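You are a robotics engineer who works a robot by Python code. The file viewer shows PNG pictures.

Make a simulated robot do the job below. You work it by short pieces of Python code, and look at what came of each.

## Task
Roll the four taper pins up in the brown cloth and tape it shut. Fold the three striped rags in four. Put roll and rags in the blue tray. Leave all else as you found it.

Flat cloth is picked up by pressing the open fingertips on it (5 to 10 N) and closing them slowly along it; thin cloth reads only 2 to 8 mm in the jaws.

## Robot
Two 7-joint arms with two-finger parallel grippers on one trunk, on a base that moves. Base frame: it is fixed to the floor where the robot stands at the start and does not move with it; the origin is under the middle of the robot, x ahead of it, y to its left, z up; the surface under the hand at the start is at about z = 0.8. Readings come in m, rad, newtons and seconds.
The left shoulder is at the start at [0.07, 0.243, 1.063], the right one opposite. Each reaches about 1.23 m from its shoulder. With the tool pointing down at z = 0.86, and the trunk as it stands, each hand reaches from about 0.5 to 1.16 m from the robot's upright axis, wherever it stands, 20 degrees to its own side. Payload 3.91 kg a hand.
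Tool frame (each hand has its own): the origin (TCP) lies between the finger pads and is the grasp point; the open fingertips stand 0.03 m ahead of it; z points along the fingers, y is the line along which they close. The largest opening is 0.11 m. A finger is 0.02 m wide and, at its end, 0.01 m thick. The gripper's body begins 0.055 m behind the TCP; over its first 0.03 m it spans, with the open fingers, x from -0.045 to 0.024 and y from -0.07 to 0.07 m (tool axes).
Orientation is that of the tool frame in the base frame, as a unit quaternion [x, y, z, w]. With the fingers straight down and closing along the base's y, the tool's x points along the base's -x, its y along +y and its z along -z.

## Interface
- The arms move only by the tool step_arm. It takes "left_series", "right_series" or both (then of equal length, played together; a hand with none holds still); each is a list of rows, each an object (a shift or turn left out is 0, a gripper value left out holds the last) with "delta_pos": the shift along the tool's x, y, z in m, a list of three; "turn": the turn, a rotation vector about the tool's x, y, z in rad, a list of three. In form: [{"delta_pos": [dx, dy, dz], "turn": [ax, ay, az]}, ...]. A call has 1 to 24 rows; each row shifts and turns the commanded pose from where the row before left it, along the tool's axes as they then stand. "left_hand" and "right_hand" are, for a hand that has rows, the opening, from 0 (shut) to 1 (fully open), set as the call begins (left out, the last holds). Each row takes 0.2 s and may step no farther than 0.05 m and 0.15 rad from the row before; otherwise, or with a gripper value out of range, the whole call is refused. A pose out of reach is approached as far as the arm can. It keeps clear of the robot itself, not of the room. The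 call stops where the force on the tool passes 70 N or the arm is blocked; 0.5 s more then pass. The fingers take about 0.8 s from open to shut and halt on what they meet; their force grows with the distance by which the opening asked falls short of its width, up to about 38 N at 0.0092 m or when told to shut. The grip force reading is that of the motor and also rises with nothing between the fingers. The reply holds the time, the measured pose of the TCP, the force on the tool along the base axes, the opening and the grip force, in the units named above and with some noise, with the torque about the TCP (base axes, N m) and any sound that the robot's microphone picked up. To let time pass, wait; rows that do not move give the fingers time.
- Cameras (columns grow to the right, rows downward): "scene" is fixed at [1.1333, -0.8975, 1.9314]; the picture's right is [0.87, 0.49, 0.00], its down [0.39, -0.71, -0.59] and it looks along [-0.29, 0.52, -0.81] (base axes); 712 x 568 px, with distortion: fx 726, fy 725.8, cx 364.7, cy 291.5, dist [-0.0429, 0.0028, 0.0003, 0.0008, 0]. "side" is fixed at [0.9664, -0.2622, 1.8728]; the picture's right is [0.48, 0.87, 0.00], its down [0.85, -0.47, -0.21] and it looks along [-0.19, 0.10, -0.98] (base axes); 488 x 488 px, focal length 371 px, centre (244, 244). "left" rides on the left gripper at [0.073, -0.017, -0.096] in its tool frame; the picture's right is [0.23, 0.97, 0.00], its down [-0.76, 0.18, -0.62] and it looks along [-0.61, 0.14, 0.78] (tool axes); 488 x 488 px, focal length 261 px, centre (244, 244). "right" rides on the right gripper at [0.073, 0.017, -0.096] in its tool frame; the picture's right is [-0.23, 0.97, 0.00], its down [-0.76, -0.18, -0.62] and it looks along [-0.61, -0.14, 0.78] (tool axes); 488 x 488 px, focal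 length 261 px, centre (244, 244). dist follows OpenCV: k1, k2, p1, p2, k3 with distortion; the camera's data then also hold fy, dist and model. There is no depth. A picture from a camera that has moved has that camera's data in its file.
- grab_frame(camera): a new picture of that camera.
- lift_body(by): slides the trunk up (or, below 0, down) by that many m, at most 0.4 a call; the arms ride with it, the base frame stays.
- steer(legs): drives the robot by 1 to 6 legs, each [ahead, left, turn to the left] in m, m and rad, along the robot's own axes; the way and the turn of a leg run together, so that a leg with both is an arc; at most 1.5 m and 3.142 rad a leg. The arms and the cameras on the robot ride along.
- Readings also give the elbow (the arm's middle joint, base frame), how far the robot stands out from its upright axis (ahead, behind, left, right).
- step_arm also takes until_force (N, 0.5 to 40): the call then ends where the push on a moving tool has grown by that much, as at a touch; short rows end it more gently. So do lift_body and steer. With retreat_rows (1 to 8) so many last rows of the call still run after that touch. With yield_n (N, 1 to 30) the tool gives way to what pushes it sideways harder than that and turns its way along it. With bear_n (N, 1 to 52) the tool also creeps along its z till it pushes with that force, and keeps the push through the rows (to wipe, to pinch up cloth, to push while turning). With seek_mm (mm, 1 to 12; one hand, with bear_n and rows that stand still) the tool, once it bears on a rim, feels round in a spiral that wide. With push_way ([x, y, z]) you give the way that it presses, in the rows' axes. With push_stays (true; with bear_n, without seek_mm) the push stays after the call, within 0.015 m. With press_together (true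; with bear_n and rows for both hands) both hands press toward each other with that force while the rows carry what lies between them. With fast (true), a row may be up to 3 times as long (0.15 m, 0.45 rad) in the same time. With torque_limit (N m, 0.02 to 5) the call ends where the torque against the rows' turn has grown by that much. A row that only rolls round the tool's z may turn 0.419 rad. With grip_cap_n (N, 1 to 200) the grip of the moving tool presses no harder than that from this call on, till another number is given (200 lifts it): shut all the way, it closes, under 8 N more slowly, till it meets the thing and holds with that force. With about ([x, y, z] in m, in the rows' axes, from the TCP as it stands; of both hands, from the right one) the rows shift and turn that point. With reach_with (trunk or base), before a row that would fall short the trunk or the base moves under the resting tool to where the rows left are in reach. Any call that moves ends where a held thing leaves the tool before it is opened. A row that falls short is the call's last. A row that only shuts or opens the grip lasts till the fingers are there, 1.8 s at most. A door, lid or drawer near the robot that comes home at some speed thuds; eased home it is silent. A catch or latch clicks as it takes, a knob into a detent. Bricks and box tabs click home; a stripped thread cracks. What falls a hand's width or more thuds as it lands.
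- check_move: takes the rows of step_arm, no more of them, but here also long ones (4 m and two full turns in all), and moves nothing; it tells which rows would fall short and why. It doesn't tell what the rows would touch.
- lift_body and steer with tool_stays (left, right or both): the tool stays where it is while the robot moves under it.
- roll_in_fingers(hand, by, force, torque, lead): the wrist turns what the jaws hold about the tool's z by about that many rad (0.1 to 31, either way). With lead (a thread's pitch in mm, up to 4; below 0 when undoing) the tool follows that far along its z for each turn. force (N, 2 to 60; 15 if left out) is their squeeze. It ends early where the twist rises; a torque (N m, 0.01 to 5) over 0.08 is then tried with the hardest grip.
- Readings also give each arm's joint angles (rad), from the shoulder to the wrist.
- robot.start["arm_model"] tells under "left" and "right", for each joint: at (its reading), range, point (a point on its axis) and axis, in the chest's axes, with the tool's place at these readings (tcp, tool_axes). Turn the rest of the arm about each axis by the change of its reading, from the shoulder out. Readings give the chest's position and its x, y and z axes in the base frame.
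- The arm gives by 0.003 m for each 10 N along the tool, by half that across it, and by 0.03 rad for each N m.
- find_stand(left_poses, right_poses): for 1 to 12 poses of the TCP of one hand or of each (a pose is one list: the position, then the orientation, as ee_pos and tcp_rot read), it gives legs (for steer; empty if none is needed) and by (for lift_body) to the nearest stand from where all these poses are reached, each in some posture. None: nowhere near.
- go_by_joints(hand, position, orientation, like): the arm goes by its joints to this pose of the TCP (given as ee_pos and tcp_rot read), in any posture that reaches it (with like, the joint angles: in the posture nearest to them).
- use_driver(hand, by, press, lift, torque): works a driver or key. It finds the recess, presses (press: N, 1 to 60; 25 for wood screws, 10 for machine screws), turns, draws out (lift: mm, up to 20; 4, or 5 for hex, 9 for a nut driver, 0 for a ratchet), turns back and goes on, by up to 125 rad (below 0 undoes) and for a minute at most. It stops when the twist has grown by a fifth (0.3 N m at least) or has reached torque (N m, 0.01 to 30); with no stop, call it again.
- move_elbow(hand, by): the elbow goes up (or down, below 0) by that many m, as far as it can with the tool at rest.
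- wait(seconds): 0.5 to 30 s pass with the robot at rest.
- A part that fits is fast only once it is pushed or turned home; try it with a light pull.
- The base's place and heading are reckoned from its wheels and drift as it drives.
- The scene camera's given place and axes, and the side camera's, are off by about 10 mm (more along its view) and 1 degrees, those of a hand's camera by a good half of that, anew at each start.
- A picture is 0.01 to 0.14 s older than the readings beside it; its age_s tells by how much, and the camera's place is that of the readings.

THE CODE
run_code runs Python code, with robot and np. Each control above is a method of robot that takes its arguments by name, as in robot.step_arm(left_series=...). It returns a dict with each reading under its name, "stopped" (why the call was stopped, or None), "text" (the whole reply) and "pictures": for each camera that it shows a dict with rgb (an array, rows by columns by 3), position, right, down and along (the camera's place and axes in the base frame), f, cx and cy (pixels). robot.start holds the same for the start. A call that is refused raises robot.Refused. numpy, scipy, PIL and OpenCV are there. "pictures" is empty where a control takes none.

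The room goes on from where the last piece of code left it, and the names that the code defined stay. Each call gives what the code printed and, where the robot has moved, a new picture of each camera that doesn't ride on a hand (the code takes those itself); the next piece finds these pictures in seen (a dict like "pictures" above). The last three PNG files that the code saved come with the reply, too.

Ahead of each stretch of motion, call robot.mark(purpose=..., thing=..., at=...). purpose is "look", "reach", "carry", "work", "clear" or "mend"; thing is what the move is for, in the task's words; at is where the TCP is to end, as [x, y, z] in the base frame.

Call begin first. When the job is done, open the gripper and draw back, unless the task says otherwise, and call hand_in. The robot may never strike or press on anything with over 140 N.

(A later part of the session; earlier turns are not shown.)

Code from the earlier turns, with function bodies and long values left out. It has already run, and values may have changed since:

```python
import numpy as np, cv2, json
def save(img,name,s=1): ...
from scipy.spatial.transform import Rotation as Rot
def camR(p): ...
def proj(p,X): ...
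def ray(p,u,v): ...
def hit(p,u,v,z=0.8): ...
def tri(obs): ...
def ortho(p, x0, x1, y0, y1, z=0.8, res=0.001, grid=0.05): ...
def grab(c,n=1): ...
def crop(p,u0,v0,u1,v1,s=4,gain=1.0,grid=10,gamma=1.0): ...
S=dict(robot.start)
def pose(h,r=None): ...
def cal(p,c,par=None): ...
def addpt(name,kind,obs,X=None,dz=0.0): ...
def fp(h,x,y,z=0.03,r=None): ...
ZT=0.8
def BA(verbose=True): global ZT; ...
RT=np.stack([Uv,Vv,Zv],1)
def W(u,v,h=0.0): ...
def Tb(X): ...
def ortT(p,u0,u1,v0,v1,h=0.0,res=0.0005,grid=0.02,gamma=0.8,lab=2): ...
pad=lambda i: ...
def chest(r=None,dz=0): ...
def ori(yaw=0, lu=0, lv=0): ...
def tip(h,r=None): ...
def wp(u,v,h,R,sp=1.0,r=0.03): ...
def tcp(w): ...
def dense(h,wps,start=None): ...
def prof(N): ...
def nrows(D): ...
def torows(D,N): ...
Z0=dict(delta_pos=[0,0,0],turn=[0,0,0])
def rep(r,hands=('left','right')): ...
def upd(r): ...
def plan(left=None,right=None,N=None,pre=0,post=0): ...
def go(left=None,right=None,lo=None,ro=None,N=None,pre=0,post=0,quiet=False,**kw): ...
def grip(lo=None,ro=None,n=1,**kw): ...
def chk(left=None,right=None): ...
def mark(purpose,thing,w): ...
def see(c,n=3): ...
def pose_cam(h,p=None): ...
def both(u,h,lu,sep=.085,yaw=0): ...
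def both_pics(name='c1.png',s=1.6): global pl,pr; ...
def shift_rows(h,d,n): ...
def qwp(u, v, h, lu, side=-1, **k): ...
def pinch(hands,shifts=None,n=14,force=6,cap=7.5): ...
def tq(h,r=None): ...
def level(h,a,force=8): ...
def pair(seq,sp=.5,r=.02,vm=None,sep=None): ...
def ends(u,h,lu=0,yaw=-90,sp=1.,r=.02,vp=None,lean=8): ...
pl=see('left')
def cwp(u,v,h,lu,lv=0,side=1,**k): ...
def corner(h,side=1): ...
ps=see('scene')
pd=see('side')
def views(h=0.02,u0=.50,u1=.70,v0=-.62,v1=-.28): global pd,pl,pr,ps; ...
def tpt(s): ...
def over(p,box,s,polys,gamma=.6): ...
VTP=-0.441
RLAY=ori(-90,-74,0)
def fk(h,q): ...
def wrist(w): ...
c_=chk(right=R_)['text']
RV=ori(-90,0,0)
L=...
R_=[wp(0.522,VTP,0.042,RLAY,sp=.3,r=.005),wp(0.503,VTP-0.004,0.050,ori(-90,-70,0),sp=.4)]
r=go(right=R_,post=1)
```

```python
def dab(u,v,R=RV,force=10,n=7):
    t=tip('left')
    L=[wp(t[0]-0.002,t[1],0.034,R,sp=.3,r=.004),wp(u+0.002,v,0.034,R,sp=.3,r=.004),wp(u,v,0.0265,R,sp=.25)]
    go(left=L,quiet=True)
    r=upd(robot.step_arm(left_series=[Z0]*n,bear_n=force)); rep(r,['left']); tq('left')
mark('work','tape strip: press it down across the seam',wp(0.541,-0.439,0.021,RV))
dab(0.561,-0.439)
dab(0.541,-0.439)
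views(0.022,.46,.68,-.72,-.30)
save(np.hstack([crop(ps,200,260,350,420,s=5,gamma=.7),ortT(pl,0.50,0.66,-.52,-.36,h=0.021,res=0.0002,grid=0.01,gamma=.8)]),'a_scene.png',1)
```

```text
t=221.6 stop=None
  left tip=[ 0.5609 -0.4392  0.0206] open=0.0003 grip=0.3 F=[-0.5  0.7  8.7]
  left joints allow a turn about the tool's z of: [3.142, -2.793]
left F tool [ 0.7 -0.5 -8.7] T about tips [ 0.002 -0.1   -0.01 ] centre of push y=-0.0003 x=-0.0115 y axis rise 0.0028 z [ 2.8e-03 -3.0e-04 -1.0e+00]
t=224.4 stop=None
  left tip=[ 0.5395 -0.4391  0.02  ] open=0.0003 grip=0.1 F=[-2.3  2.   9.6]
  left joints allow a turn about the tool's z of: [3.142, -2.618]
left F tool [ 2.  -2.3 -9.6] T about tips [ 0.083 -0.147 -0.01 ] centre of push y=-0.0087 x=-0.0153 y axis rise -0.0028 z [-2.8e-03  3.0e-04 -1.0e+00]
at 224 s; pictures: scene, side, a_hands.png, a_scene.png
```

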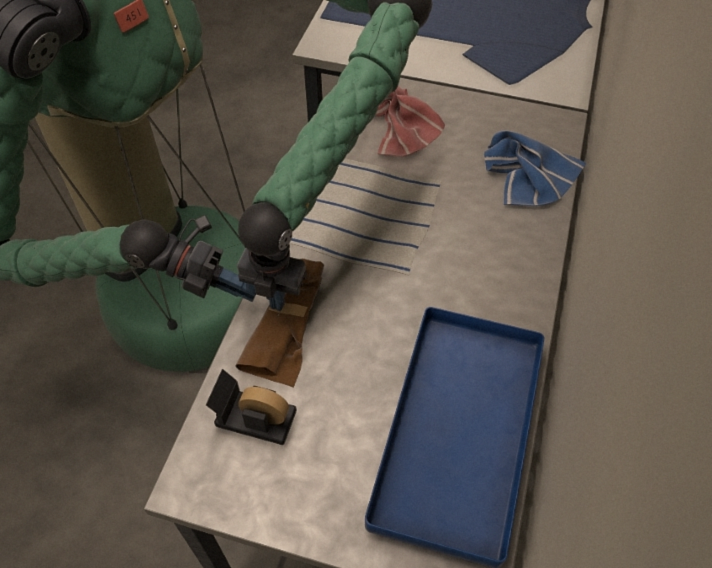

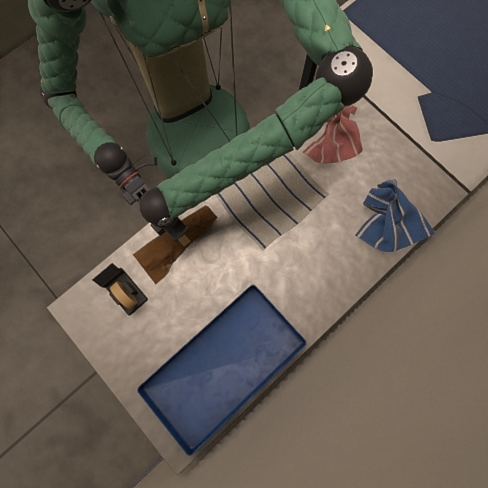

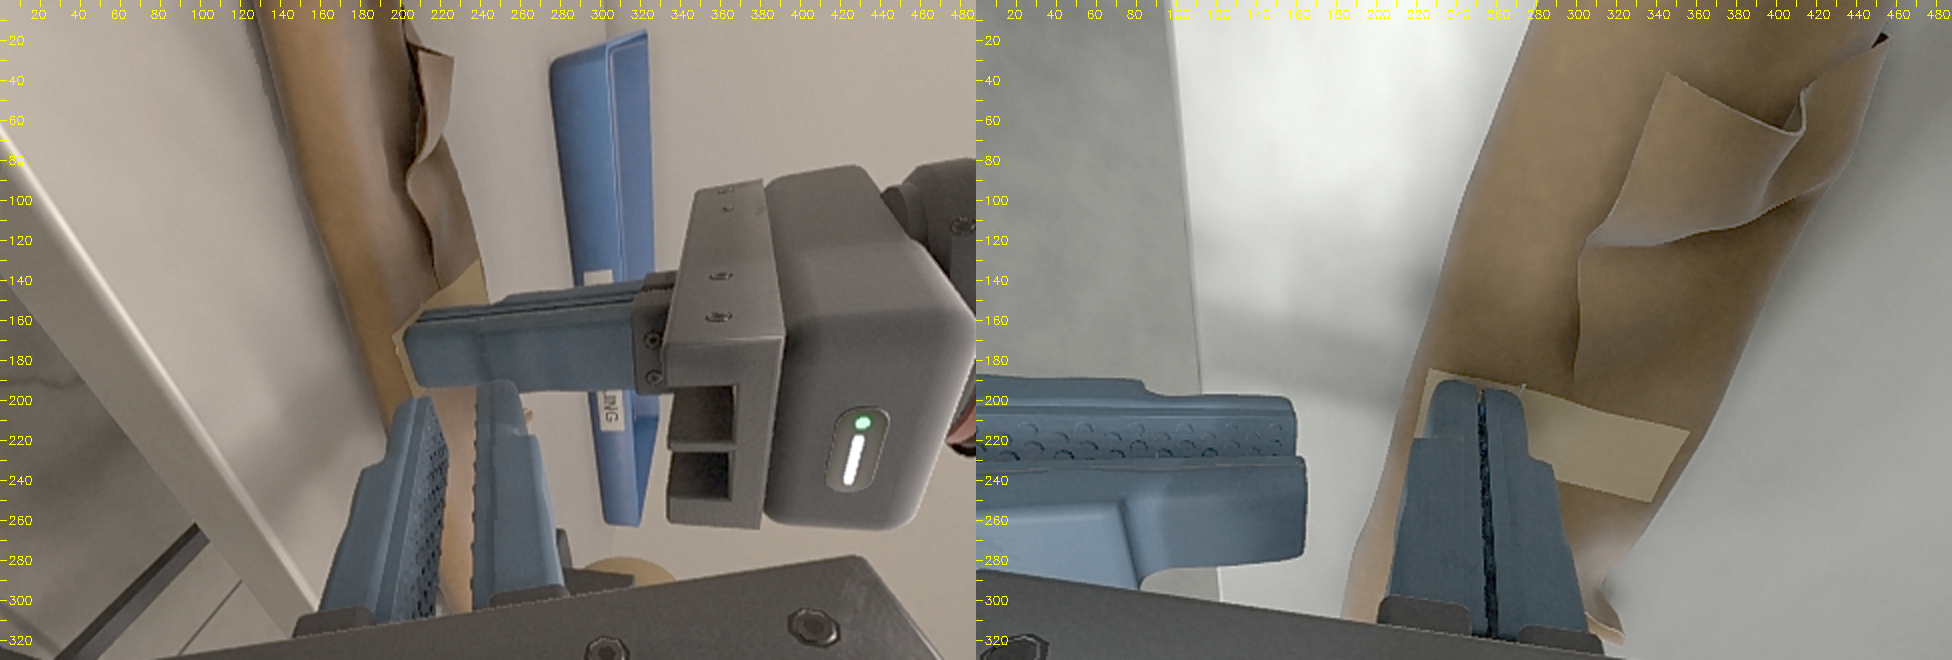

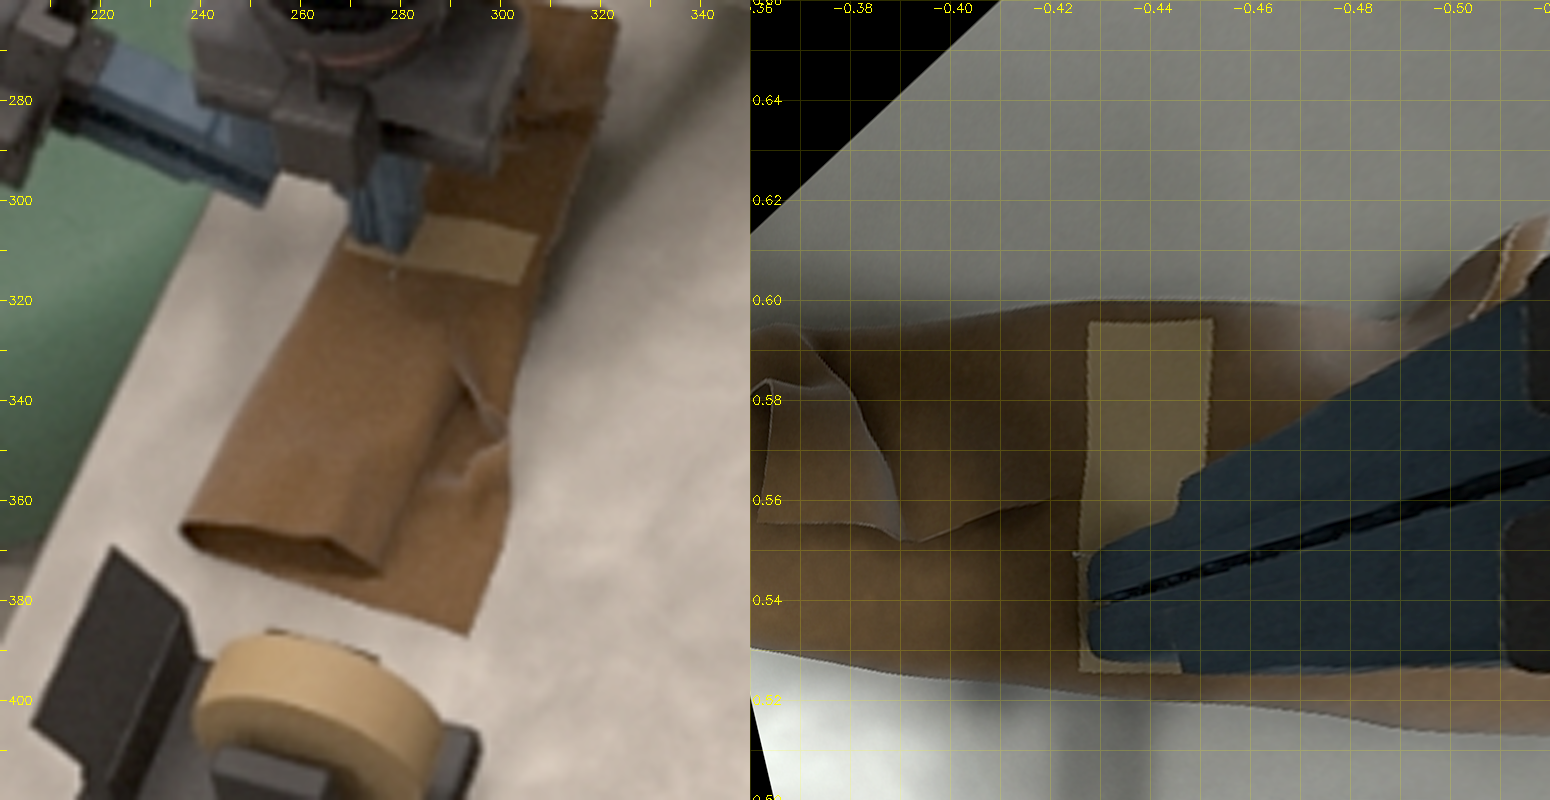

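```python
a=ortT(ps,0.44,0.80,-0.34,0.04,h=0.004,res=0.0004,grid=0.02,gamma=.8)
d=ortT(pd,0.44,0.80,-0.34,0.04,h=0.004,res=0.0004,grid=0.02,gamma=.8)
save(np.hstack([a,d]),'a_ort.png',1)
```

```text
at 224 s; pictures: a_ort.png
```

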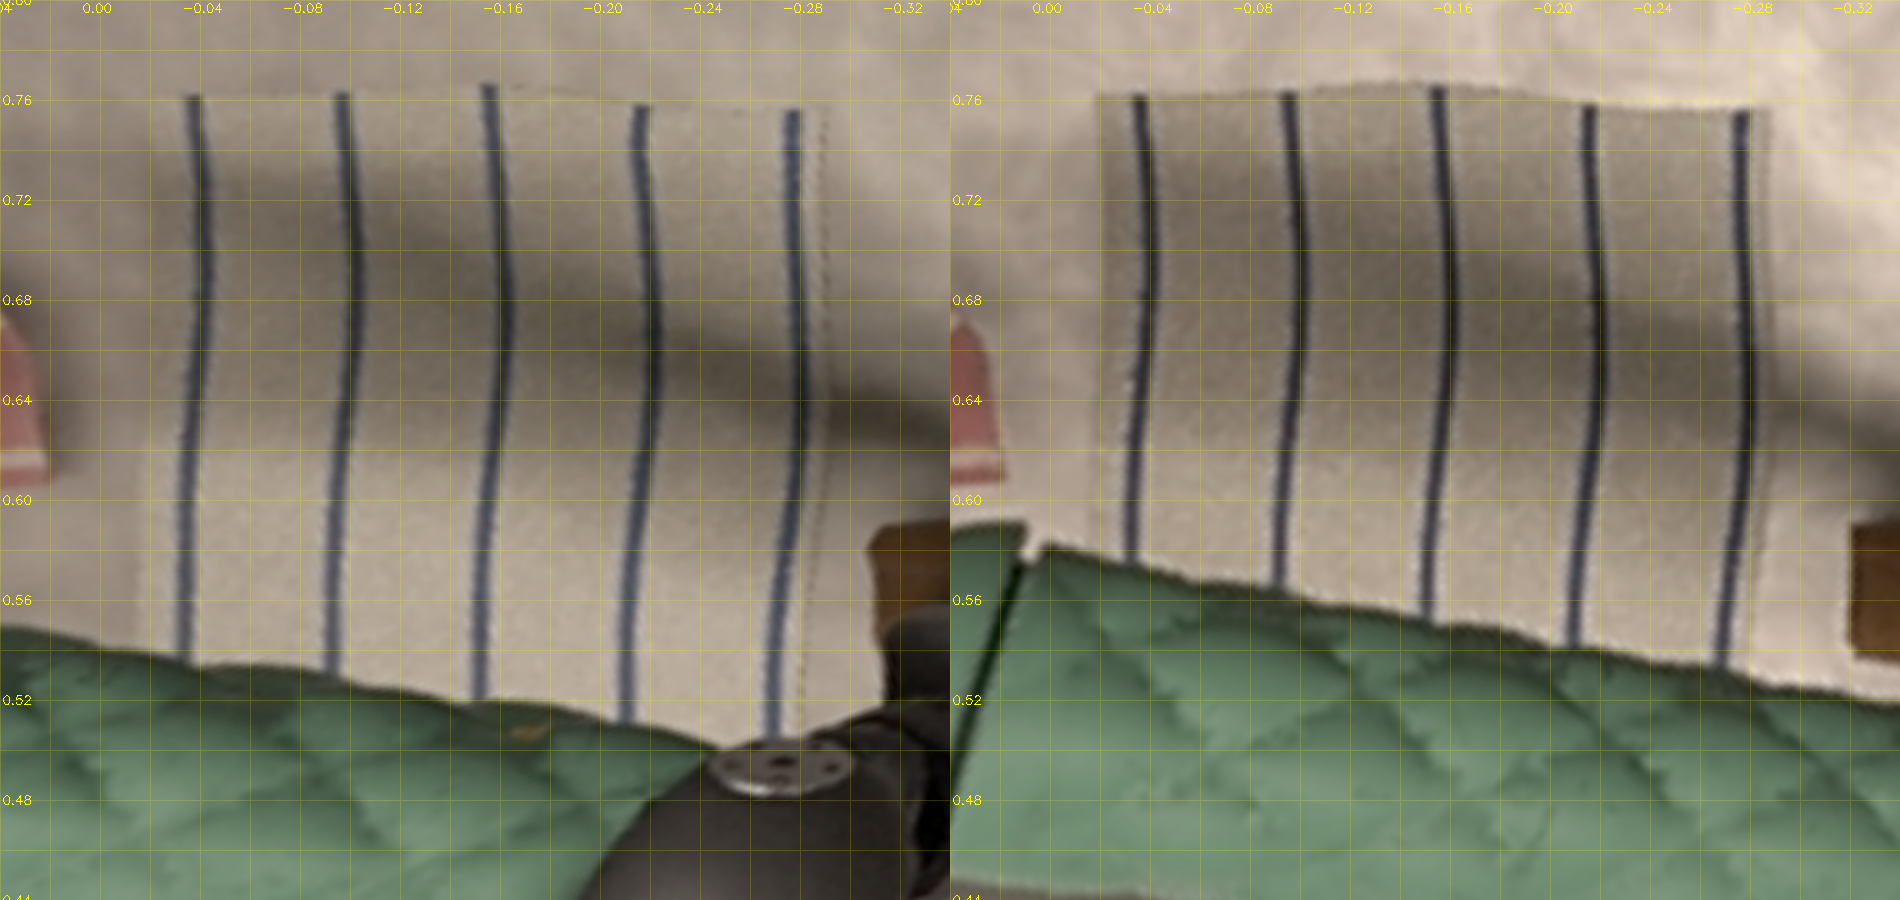

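```python
for px in [(325,153),(281,244),(324,158),(283,238)]: print(Tb(hit(ps,*px,ZT+0.004)).round(4))
L=[wp(0.542,-0.435,0.055,RV,sp=.6,r=.02),wp(0.53,-0.25,0.10,ori(-50)),wp(0.497,-0.075,0.085,ori(-3)),wp(0.496,-0.060,0.04,ori(0),sp=.7)]
R_=[wp(0.497,-0.45,0.075,ori(-88,-64),sp=.4,r=.02),wp(0.505,-0.42,0.11,ori(-60,-35)),wp(0.497,-0.27,0.09,ori(-5,-3)),wp(0.494,-0.240,0.04,ori(0),sp=.7)]
c_=chk(left=L,right=R_)['text']
def simdist(a):
    out=[]
    st={h:pose(h) for h in('left','right')}
    for i in range(len(a['left_series'])):
        for h in st:
            P,R=st[h]; row=a[h+'_series'][i]; st[h]=(P+R.apply(row['delta_pos']),R*Rot.from_rotvec(row['turn']))
        out.append(np.r_[Tb(st['left'][0]+st['left'][1].apply([0,0,.03])),Tb(st['right'][0]+st['right'][1].apply([0,0,.03]))])
    return np.array(out)
print(simdist(plan(L,R_)).round(3))
```

```text
[ 0.4928 -0.0112  0.004 ]
[ 0.4893 -0.2866  0.004 ]
[ 0.4956 -0.0269  0.004 ]
[ 0.4877 -0.2706  0.004 ]
every row is in reach
[[ 0.54  -0.438  0.032  0.501 -0.446  0.058]
 [ 0.541 -0.431  0.052  0.499 -0.447  0.073]
 [ 0.54  -0.406  0.062  0.499 -0.444  0.081]
 [ 0.538 -0.376  0.069  0.5   -0.439  0.087]
 [ 0.536 -0.346  0.077  0.501 -0.434  0.094]
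 [ 0.534 -0.317  0.084  0.503 -0.427  0.1  ]
 [ 0.532 -0.287  0.091  0.503 -0.419  0.104]
 [ 0.53  -0.258  0.097  0.504 -0.407  0.106]
 [ 0.527 -0.233  0.098  0.503 -0.39   0.106]
 [ 0.522 -0.209  0.096  0.502 -0.372  0.104]
 [ 0.518 -0.185  0.094  0.501 -0.354  0.101]
 [ 0.513 -0.161  0.092  0.5   -0.335  0.099]
 [ 0.509 -0.138  0.09   0.5   -0.317  0.096]
 [ 0.504 -0.114  0.088  0.499 -0.299  0.094]
 [ 0.5   -0.091  0.085  0.498 -0.282  0.089]
 [ 0.497 -0.074  0.074  0.496 -0.264  0.077]
 [ 0.496 -0.064  0.051  0.495 -0.247  0.052]
 [ 0.496 -0.06   0.04   0.494 -0.24   0.04 ]]
at 224 s; pictures: scene, side
```

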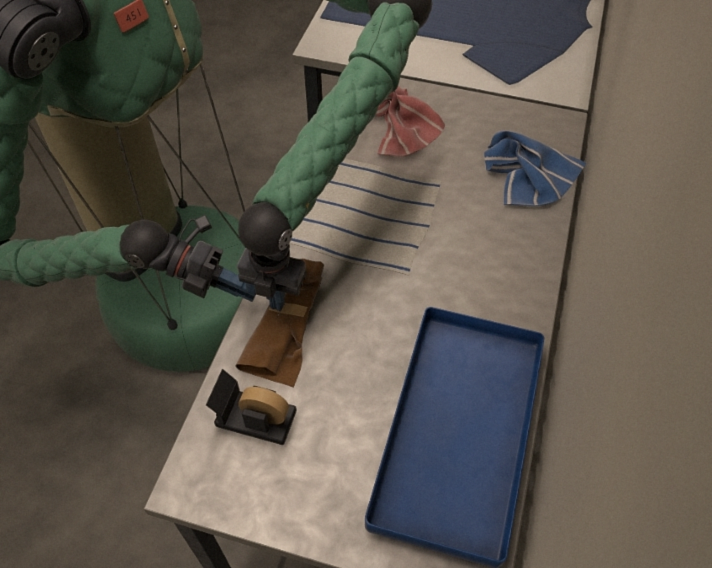

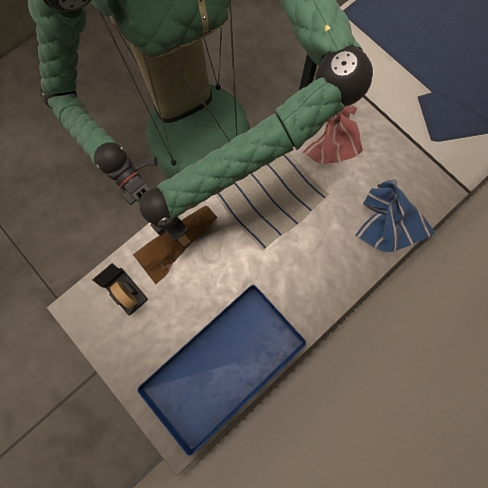

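```python
def boxes(h,o=0.03):
    cy=-0.017 if h=='left' else 0.017
    return [((-.01,-(o/2+.011),0.0),(.01,o/2+.011,.03)),((-.012,-(o/2+.017),-.055),(.012,o/2+.017,0.0)),((-.045,-.07,-.085),(.024,.07,-.055)),((-.045,-.068,-.12),(.034,.068,-.085)),((-.047,-.047,-.24),(.047,.047,-.12)),((.03,cy-.012,-.15),(.085,cy+.012,-.11)),((.058,cy-.02,-.13),(.105,cy+.02,-.08))]
def bpts(bs,d=0.012):
    out=[]
    for a,b in bs:
        g=[np.linspace(a[k],b[k],max(2,int(np.ceil((b[k]-a[k])/d))+1)) for k in range(3)]
        X=np.stack(np.meshgrid(*g,indexing='ij'),-1).reshape(-1,3)
        m=np.any(np.isclose(X,a)|np.isclose(X,b),1); out.append(X[m])
    return np.vstack(out)
def sdf(bs,X):
    d=[]
    for a,b in bs:
        q=np.abs(X-(np.array(a)+b)/2)-(np.array(b)-a)/2
        d.append(np.linalg.norm(np.maximum(q,0),axis=1)+np.minimum(q.max(1),0))
    return np.min(d,0)
def hdist(PL,PR,lo=.03,ro=.03):
    bl,br=boxes('left',lo),boxes('right',ro)
    X=PL[1].apply(bpts(bl))+PL[0]; Y=PR[1].apply(bpts(br))+PR[0]
    return min(sdf(br,PR[1].inv().apply(X-PR[0])).min(),sdf(bl,PL[1].inv().apply(Y-PL[0])).min())
def clearance(a,lo=.03,ro=.03,show=True):
    st={h:pose(h) for h in('left','right')}; n=len(next(iter(a.values()))); D=[];H=[]
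    for i in range(n):
        for h in st:
            if h+'_series' in a:
                P,R=st[h]; row=a[h+'_series'][i]; st[h]=(P+R.apply(row['delta_pos']),R*Rot.from_rotvec(row['turn']))
        D.append(hdist(st['left'],st['right'],lo,ro))
        hh=[]
        for h,o in(('left',lo),('right',ro)):
            X=st[h][1].apply(bpts(boxes(h,o)[2:]))+st[h][0]; B=(X-[0,0,ZT])@RT
            m=B[:,0]>0.455
            hh.append((B[m,2].min() if m.any() else 9, B[:,0].max()))
        H.append(hh)
    D=np.array(D);H=np.array(H)
    if show: print('hand gap mm',(D*1000).round().astype(int),'| body low',H[:,:,0].min(0).round(3),'max u',H[:,:,1].max(0).round(3))
    return D
def plan2(left,right,dl=0,dr=0,N=None):
    # each hand with its own delay (rows); both end together
    Dl,Dr=dense('left',left),dense('right',right); n=max(nrows(Dl)+dl,nrows(Dr)+dr,N or 0)
    return {'left_series':[Z0]*dl+torows(Dl,n-dl),'right_series':[Z0]*dr+torows(Dr,n-dr)}
def run(a,lo=None,ro=None,quiet=False,**kw):
    a=dict(a); n=len(next(iter(a.values())))
    for h,o in (('left',lo),('right',ro)):
        if o is not None:
            a.setdefault(h+'_series',[Z0]*n); kw[h+'_hand']=float(np.clip(o/0.11,0,1))
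    k=int(np.ceil(n/24)); m=int(np.ceil(n/k))
    for i in range(k):
        r=upd(robot.step_arm(**{s:v[i*m:(i+1)*m] for s,v in a.items()},**kw))
        if r['stopped']: break
    if not quiet or r['stopped']: rep(r,[s[:-7] for s in a])
    return r
print('now',hdist(pose('left'),pose('right'),0,0.012))
clearance(plan(L,R_))
a=plan2(L,R_,0,4); clearance(a); print(len(a['left_series']))
```

```text
now 0.01432730688474003
hand gap mm [-2  0 10  6  3  2  6 15 22 27 33 38 43 47 52 50 43 40] | body low [0.117 0.125] max u [0.617 0.546]
hand gap mm [-3  1  5 25 29 34 35 40 45 52 54 56 57 58 60 62 62 62 59 53 44 40] | body low [0.114 0.125] max u [0.617 0.546]
22
at 224 s; pictures: none, as the robot has not moved
```

```python
L=[wp(0.556,-0.432,0.055,ori(-88,3),sp=.6,r=.02),wp(0.54,-0.25,0.10,ori(-50)),wp(0.498,-0.075,0.085,ori(-3)),wp(0.497,-0.058,0.04,ori(0),sp=.7)]
R_[-1]=wp(0.494,-0.242,0.04,ori(0),sp=.7)
a=plan2(L,R_,0,4); D=clearance(a)
if D.min()>0.008:
    mark('reach','white striped rag: near edge',L[-1])
    a1={k:v[:3] for k,v in a.items()}; a2={k:v[3:] for k,v in a.items()}
    r=run(a,lo=0.034,ro=0.034)
    ps=see('scene'); pd=see('side'); pr=see('right'); pl=see('left')
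    A=ortT(pl,0.45,0.62,-0.16,0.03,h=0.004,res=0.00025,grid=0.01,gamma=.9); B=ortT(pr,0.45,0.62,-0.33,-0.14,h=0.004,res=0.00025,grid=0.01,gamma=.9)
    save(np.hstack([A,B]),'a_ort.png',1)
    save(np.hstack([crop(ps,220,240,350,410,s=5,gamma=.7),crop(pd,115,185,235,305,s=850/120,gamma=.7)[:850]]),'a_scene.png',1)
```

```text
hand gap mm [ 1  9 19 32 46 50 51 53 57 61 62 63 64 65 66 66 65 62 57 47 44] | body low [0.113 0.125] max u [0.634 0.546]
at 224 s; pictures: none, as the robot has not moved
```

```python
D=clearance(a,0,0.012)
if D.min()>0.008:
    mark('reach','white striped rag: near edge',L[-1])
    r=run(a)
    ps=see('scene'); pd=see('side'); pr=see('right'); pl=see('left')
    A=ortT(pl,0.45,0.62,-0.16,0.03,h=0.004,res=0.00025,grid=0.01,gamma=.9); B=ortT(pr,0.45,0.62,-0.33,-0.14,h=0.004,res=0.00025,grid=0.01,gamma=.9)
    save(np.hstack([A,B]),'a_ort.png',1)
    save(np.hstack([crop(ps,220,240,350,410,s=5,gamma=.7),crop(pd,115,185,235,305,s=850/120,gamma=.7)[:850]]),'a_scene.png',1)
```

```text
hand gap mm [19 29 37 44 46 50 51 53 57 61 62 63 64 65 66 66 65 62 57 47 44] | body low [0.113 0.125] max u [0.634 0.546]
t=229.1 stop=None
  left tip=[ 0.4983 -0.0566  0.0373] open=0.0003 grip=0.1 F=[-0.3  0.6 -0.5]
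  right tip=[ 0.4948 -0.2414  0.0398] open=0.0116 grip=0.2 F=[-0.6 -0.7  0.3]
  left joints allow a turn about the tool's z of: [4.887, -1.047] | right joints allow a turn about the tool's z of: [5.061, -1.047]
at 229 s; pictures: scene, side, a_ort.png, a_scene.png
```

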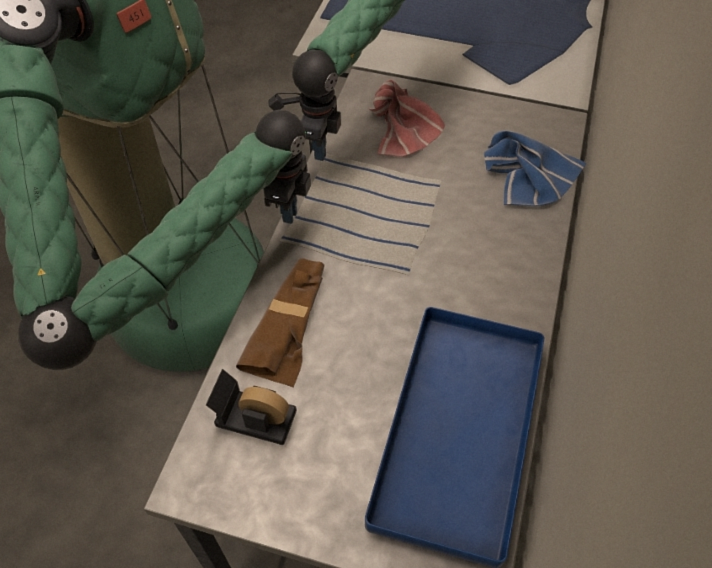

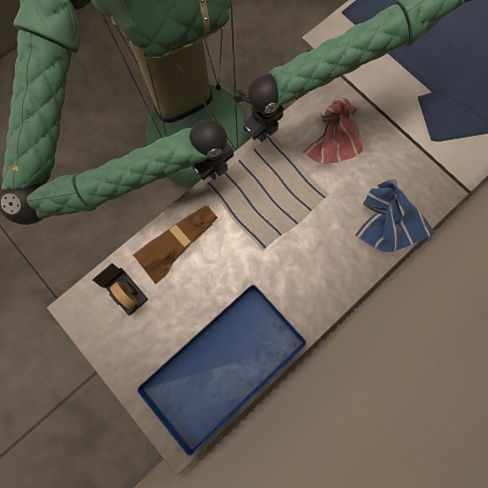

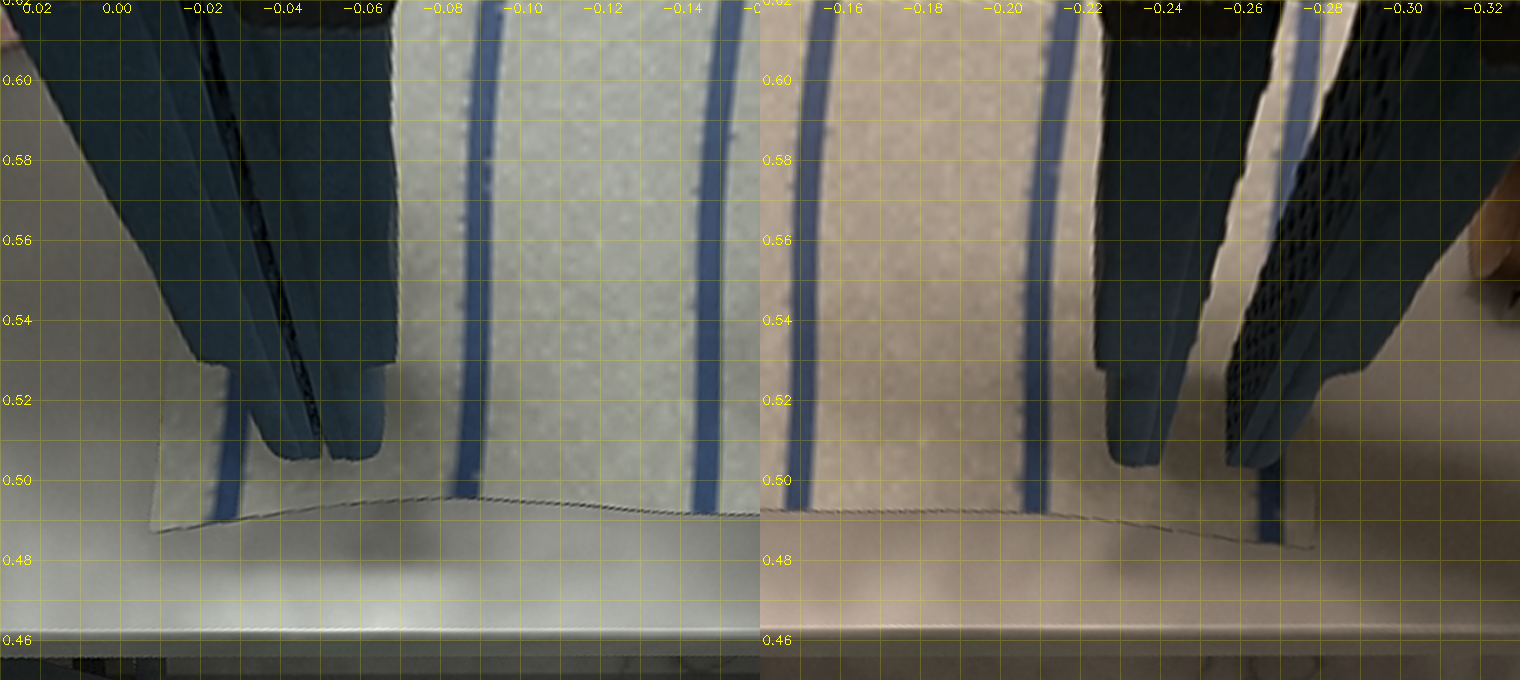

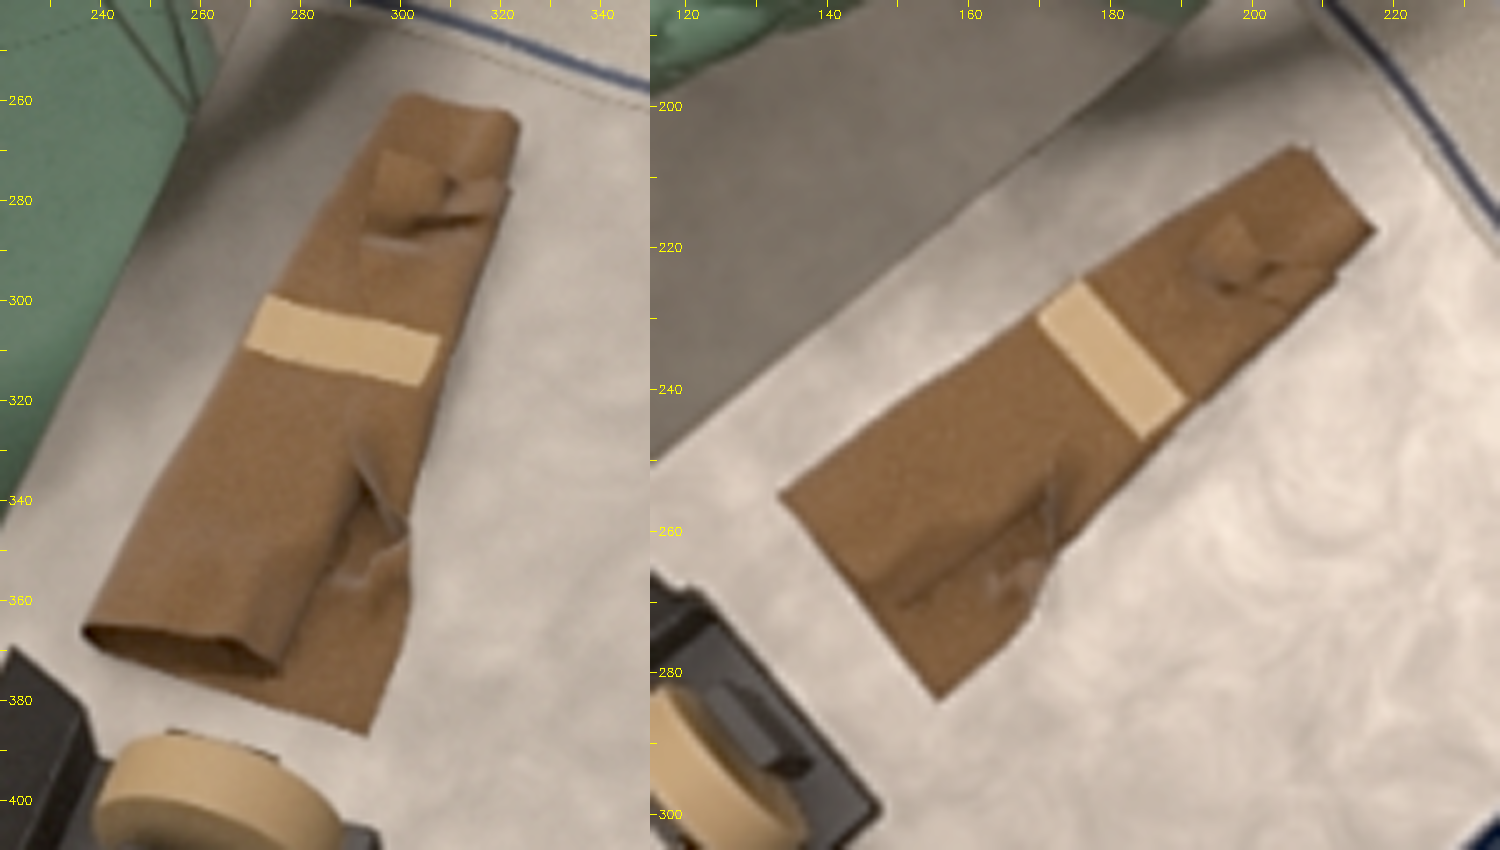

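```python
PS0,PD0=ps,pd
def cop(h,r=None):
    r=r or S; P,R=pose(h,r); F_=R.inv().apply(r[h+'_ft_force']); T_=R.inv().apply(r[h+'_ft_torque'])
    Tt=T_-np.cross([0,0,.03],F_); return Tt[0]/F_[2],-Tt[1]/F_[2],-F_[2]
def settle(hands,force=7.5,tol=0.010,it=3):
    r=upd(robot.step_arm(**{h+'_series':[Z0]*3 for h in hands},bear_n=force))
    for i in range(it+1):
        c={h:cop(h) for h in hands}; print({h:(round(c[h][0],4),round(c[h][1],4),round(c[h][2],1),tip(h)[2].round(4)) for h in hands})
        if all(abs(c[h][0])<tol for h in hands): return True
        if i==it: return False
        r=upd(robot.step_arm(**{h+'_series':[dict(delta_pos=[0,0,0],turn=[float(np.clip(-0.38*c[h][0],-.008,.008)) if abs(c[h][0])>0.005 else 0,0,0]),Z0] for h in hands},bear_n=force))
def shut(shifts,force=7.5,n=12,cap=7.5):
    hands=list(shifts)
    r=upd(robot.step_arm(**{h+'_series':shift_rows(h,shifts[h],n) for h in hands},**{h+'_hand':0 for h in hands},bear_n=force,grip_cap_n=cap)); rep(r,hands); return r
L=[wp(0.4985,-0.050,0.016,ori(0,0,0.15),sp=.5),wp(0.4985,-0.050,0.0070,ori(0,0,0.15),sp=.25)]
R_=[wp(0.494,-0.236,0.016,ori(0,0,0.1),sp=.5),wp(0.494,-0.236,0.0048,ori(0,0,0.1),sp=.25)]
mark('reach','white striped rag: near corners',L[-1])
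r=go(left=L,right=R_,lo=0.036,ro=0.036)
mark('work','white striped rag: pinch the near corners',L[-1])
ok=settle(['left','right'])
if ok:
    shut({'left':[0,-0.012,0],'right':[0,0.012,0]})
both_pics('a_hands.png')
```

```text
t=230.7 stop=None
  left tip=[ 0.4992 -0.0503  0.007 ] open=0.0362 grip=0.1 F=[ 0.4  0.5 -0.4]
  right tip=[ 0.4941 -0.2366  0.005 ] open=0.0354 grip=0.1 F=[-0.5 -0.3  1.3]
  left joints allow a turn about the tool's z of: [5.061, -1.047] | right joints allow a turn about the tool's z of: [5.061, -1.047]
{'left': (np.float64(-0.0252), np.float64(0.0045), np.float64(8.8), np.float64(0.0045)), 'right': (np.float64(0.0096), np.float64(-0.0159), np.float64(9.2), np.float64(0.0046))}
{'left': (np.float64(0.0034), np.float64(0.005), np.float64(5.9), np.float64(0.0046)), 'right': (np.float64(0.0118), np.float64(-0.0204), np.float64(7.5), np.float64(0.0047))}
{'left': (np.float64(-0.0024), np.float64(0.0031), np.float64(5.5), np.float64(0.0047)), 'right': (np.float64(-0.0074), np.float64(-0.0135), np.float64(9.9), np.float64(0.0047))}
t=238.0 stop=None
  left tip=[ 0.4986 -0.0622  0.0047] open=0.0027 grip=12.7 F=[-0.2  2.1  6.9]
  right tip=[ 0.4936 -0.2248  0.0047] open=0.0027 grip=9.1 F=[ 0.  -1.3  6. ]
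  left joints allow a turn about the tool's z of: [5.061, -1.047] | right joints allow a turn about the tool's z of: [5.061, -1.047]
at 238 s; pictures: scene, side, a_hands.png
```

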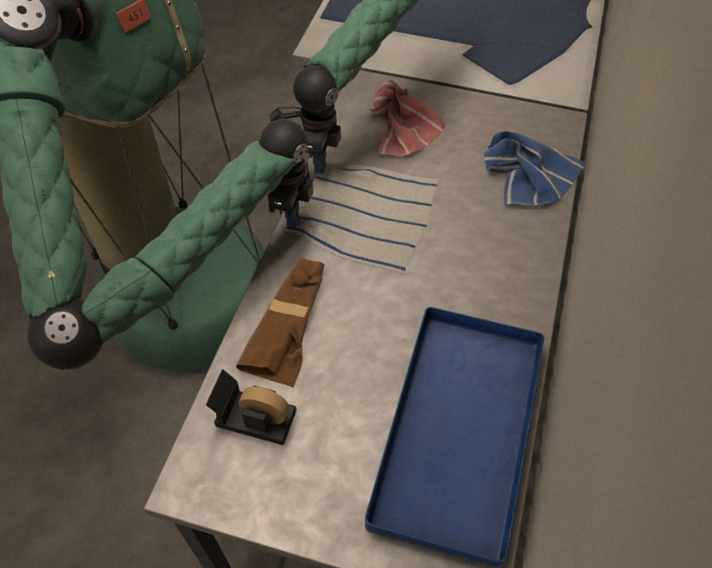

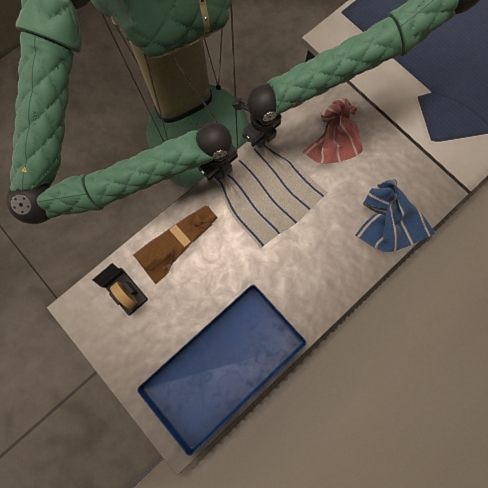

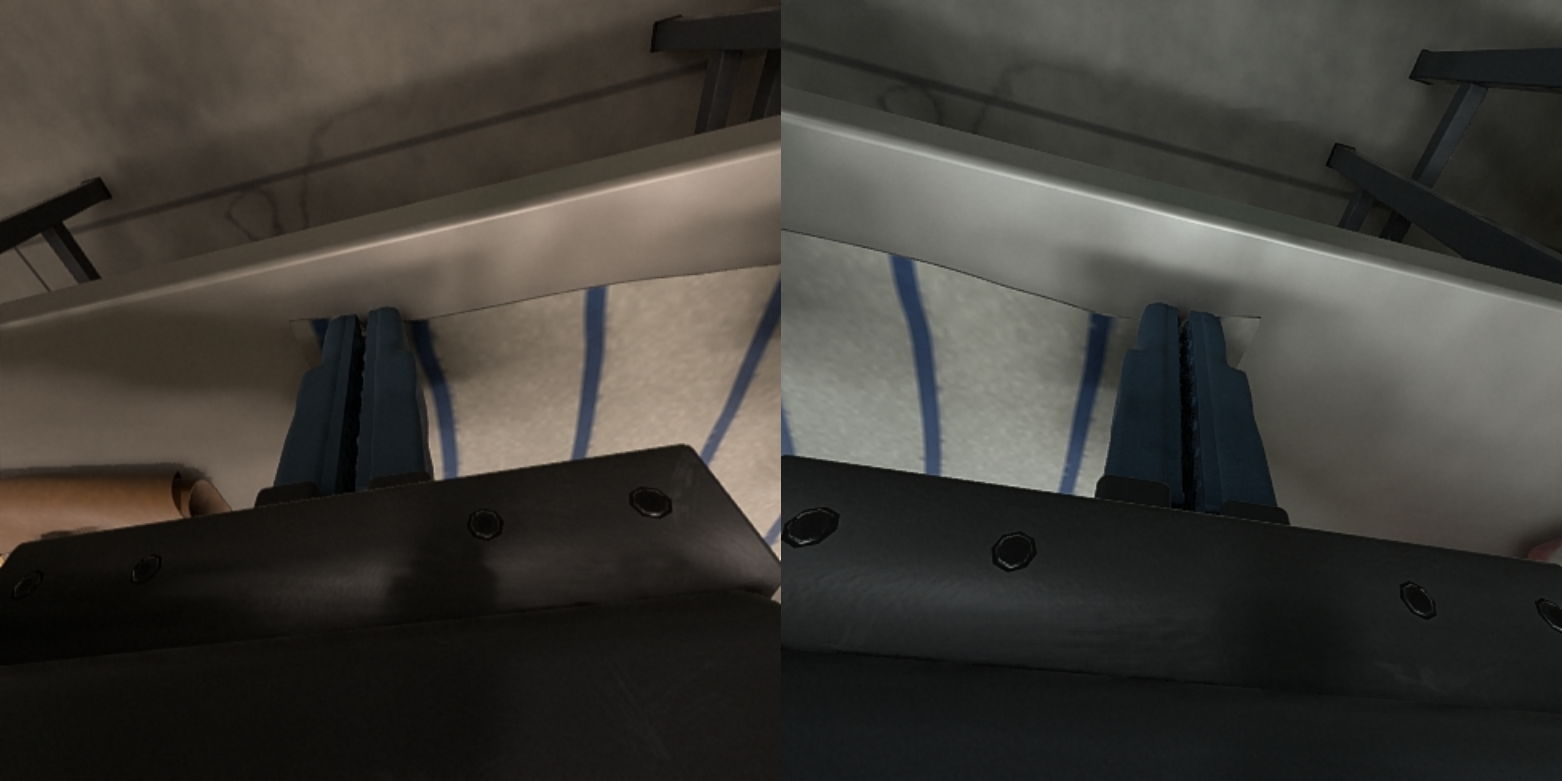

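```python
def maps(u0,u1,v0,v1,h=0.005,res=0.0004,name='a_ort.png',gamma=.8,grid=.02):
    global ps,pd
    ps=see('scene'); pd=see('side')
    save(np.hstack([ortT(ps,u0,u1,v0,v1,h=h,res=res,grid=grid,gamma=gamma),ortT(pd,u0,u1,v0,v1,h=h,res=res,grid=grid,gamma=gamma)]),name,1)
maps(0.44,0.80,-0.34,0.04)
def arc(u0,u1,H,t1,vl0,vl1,vr0,vr1,side=-1,h1=0.010,sp=.7,dh=0.003):
    L=[];R_=[]
    for s,hh,ts in [(0.10,0.42,0.08),(0.30,0.86,0.3),(0.52,1.0,0.6),(0.76,0.70,0.88),(0.93,0.22,1.0),(1.0,0,1.0)]:
        u=u0+(u1-u0)*s; h=h1+dh+(H-h1)*hh; k=dict(sp=sp if s<.9 else sp*.6,r=.02)
        L.append(cwp(u,vl0+(vl1-vl0)*s,h,t1*ts,0,side,**k)); R_.append(cwp(u,vr0+(vr1-vr0)*s,h,t1*ts,0,side,**k))
    return L,R_
L,R_=arc(0.506,0.737,0.092,52,-0.062,-0.072,-0.225,-0.235)
chk(left=L,right=R_)
```

```text
every row is in reach
at 238 s; pictures: scene, side, a_ort.png
```

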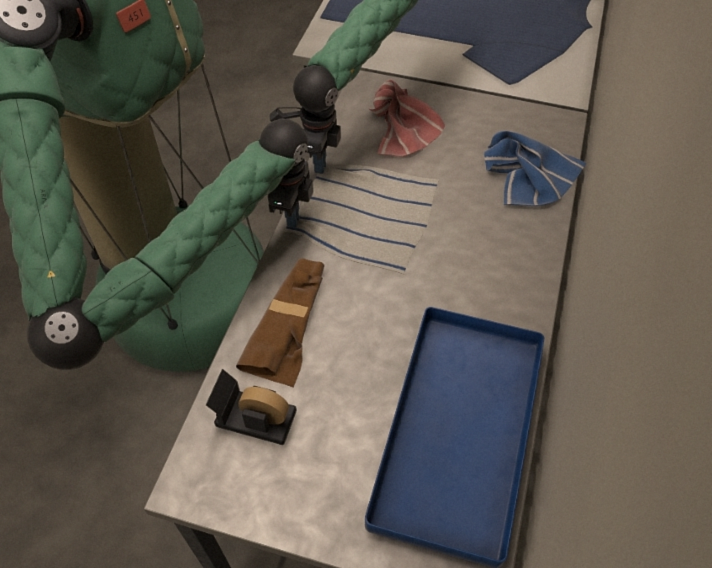

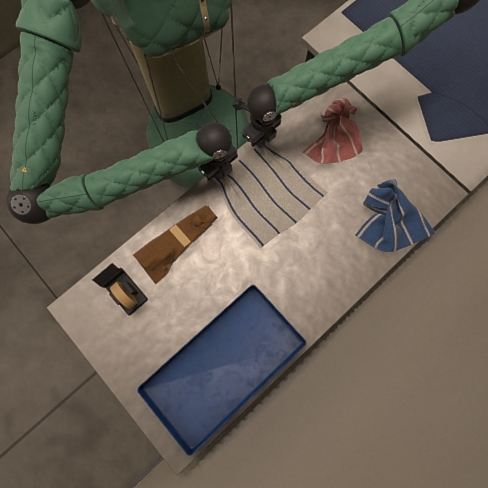

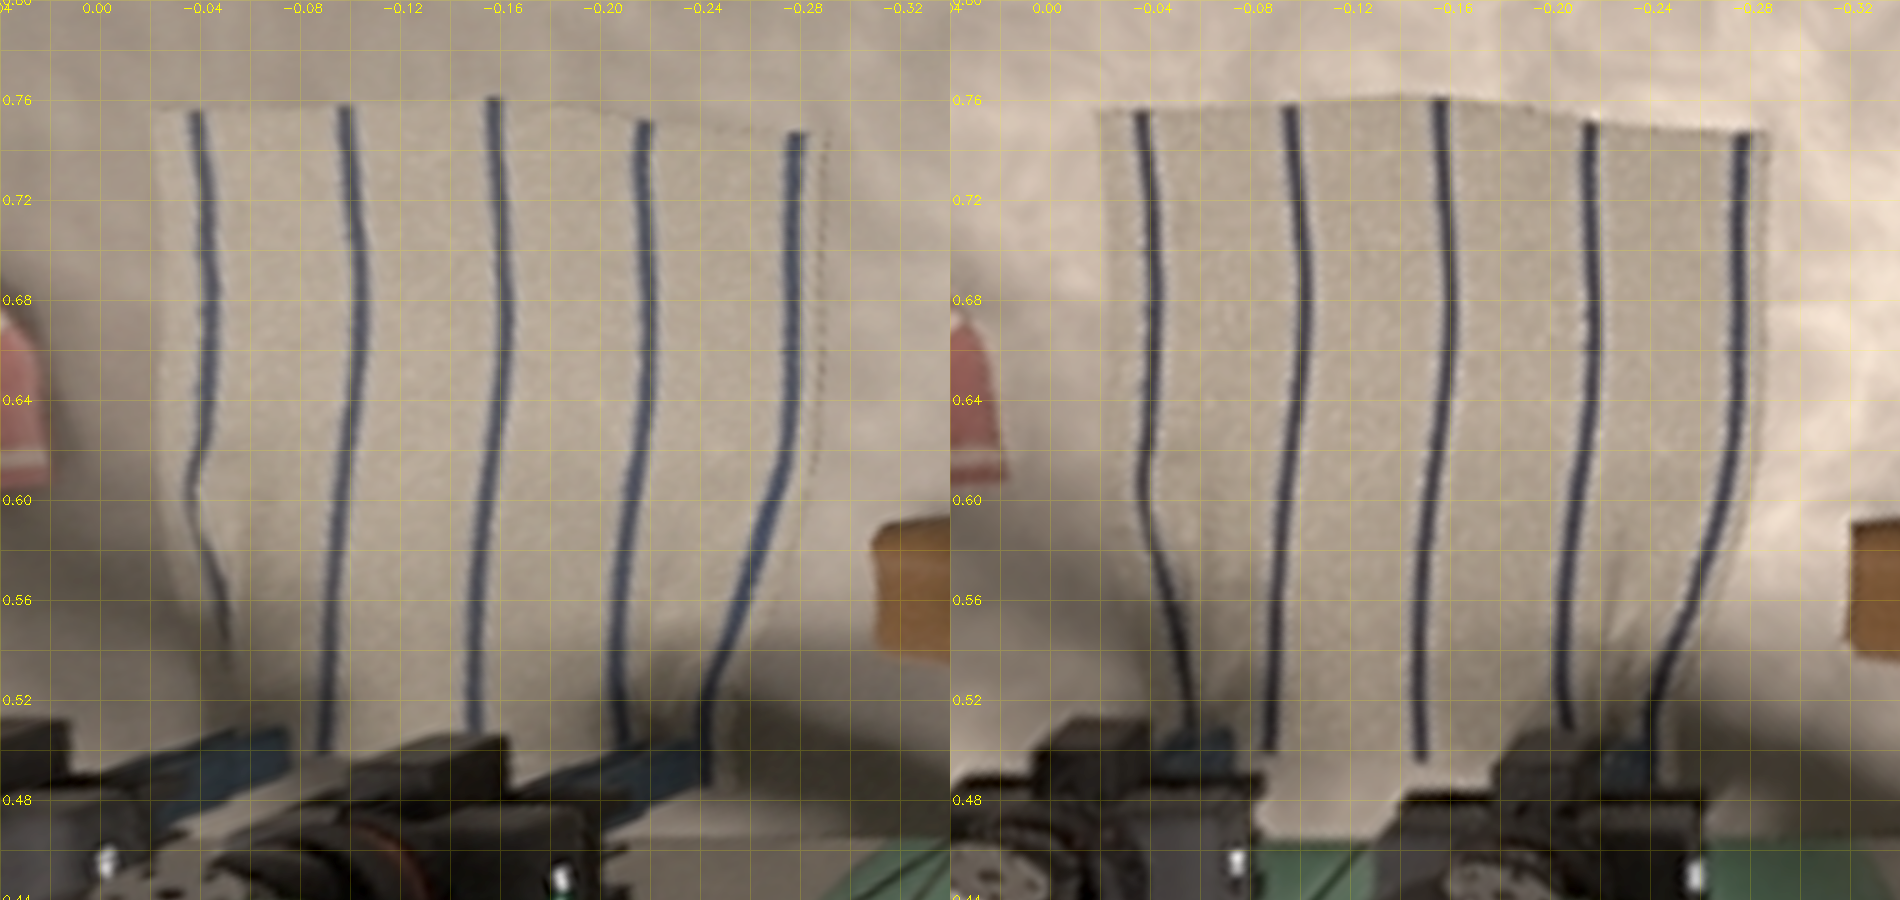

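```python
L,_=arc(0.508,0.740,0.092,52,-0.062,-0.072,-0.225,-0.235)
_,R_=arc(0.504,0.734,0.092,52,-0.062,-0.072,-0.225,-0.235)
mark('work','white striped rag: first fold, near edge onto far edge',L[-1])
r=go(left=L,right=R_,lo=0,ro=0,grip_cap_n=25,pre=1,post=1)
print(corner('left',-1),corner('right',-1))
maps(0.50,0.86,-0.34,0.04)
both_pics('a_hands.png')
```

```text
t=241.3 stop=None
  left tip=[ 0.734  -0.0721  0.0197] open=0.0024 grip=23.4 F=[0.6 1.2 2.3]
  right tip=[ 0.7287 -0.2346  0.0185] open=0.0024 grip=22.0 F=[-0.5 -0.7  3.4]
  left joints allow a turn about the tool's z of: [4.189, -2.269] | right joints allow a turn about the tool's z of: [5.76, -0.524]
[ 0.74014227 -0.0720879   0.01180704] [ 0.73481487 -0.23455789  0.01057927]
at 241 s; pictures: scene, side, a_ort.png, a_hands.png
```

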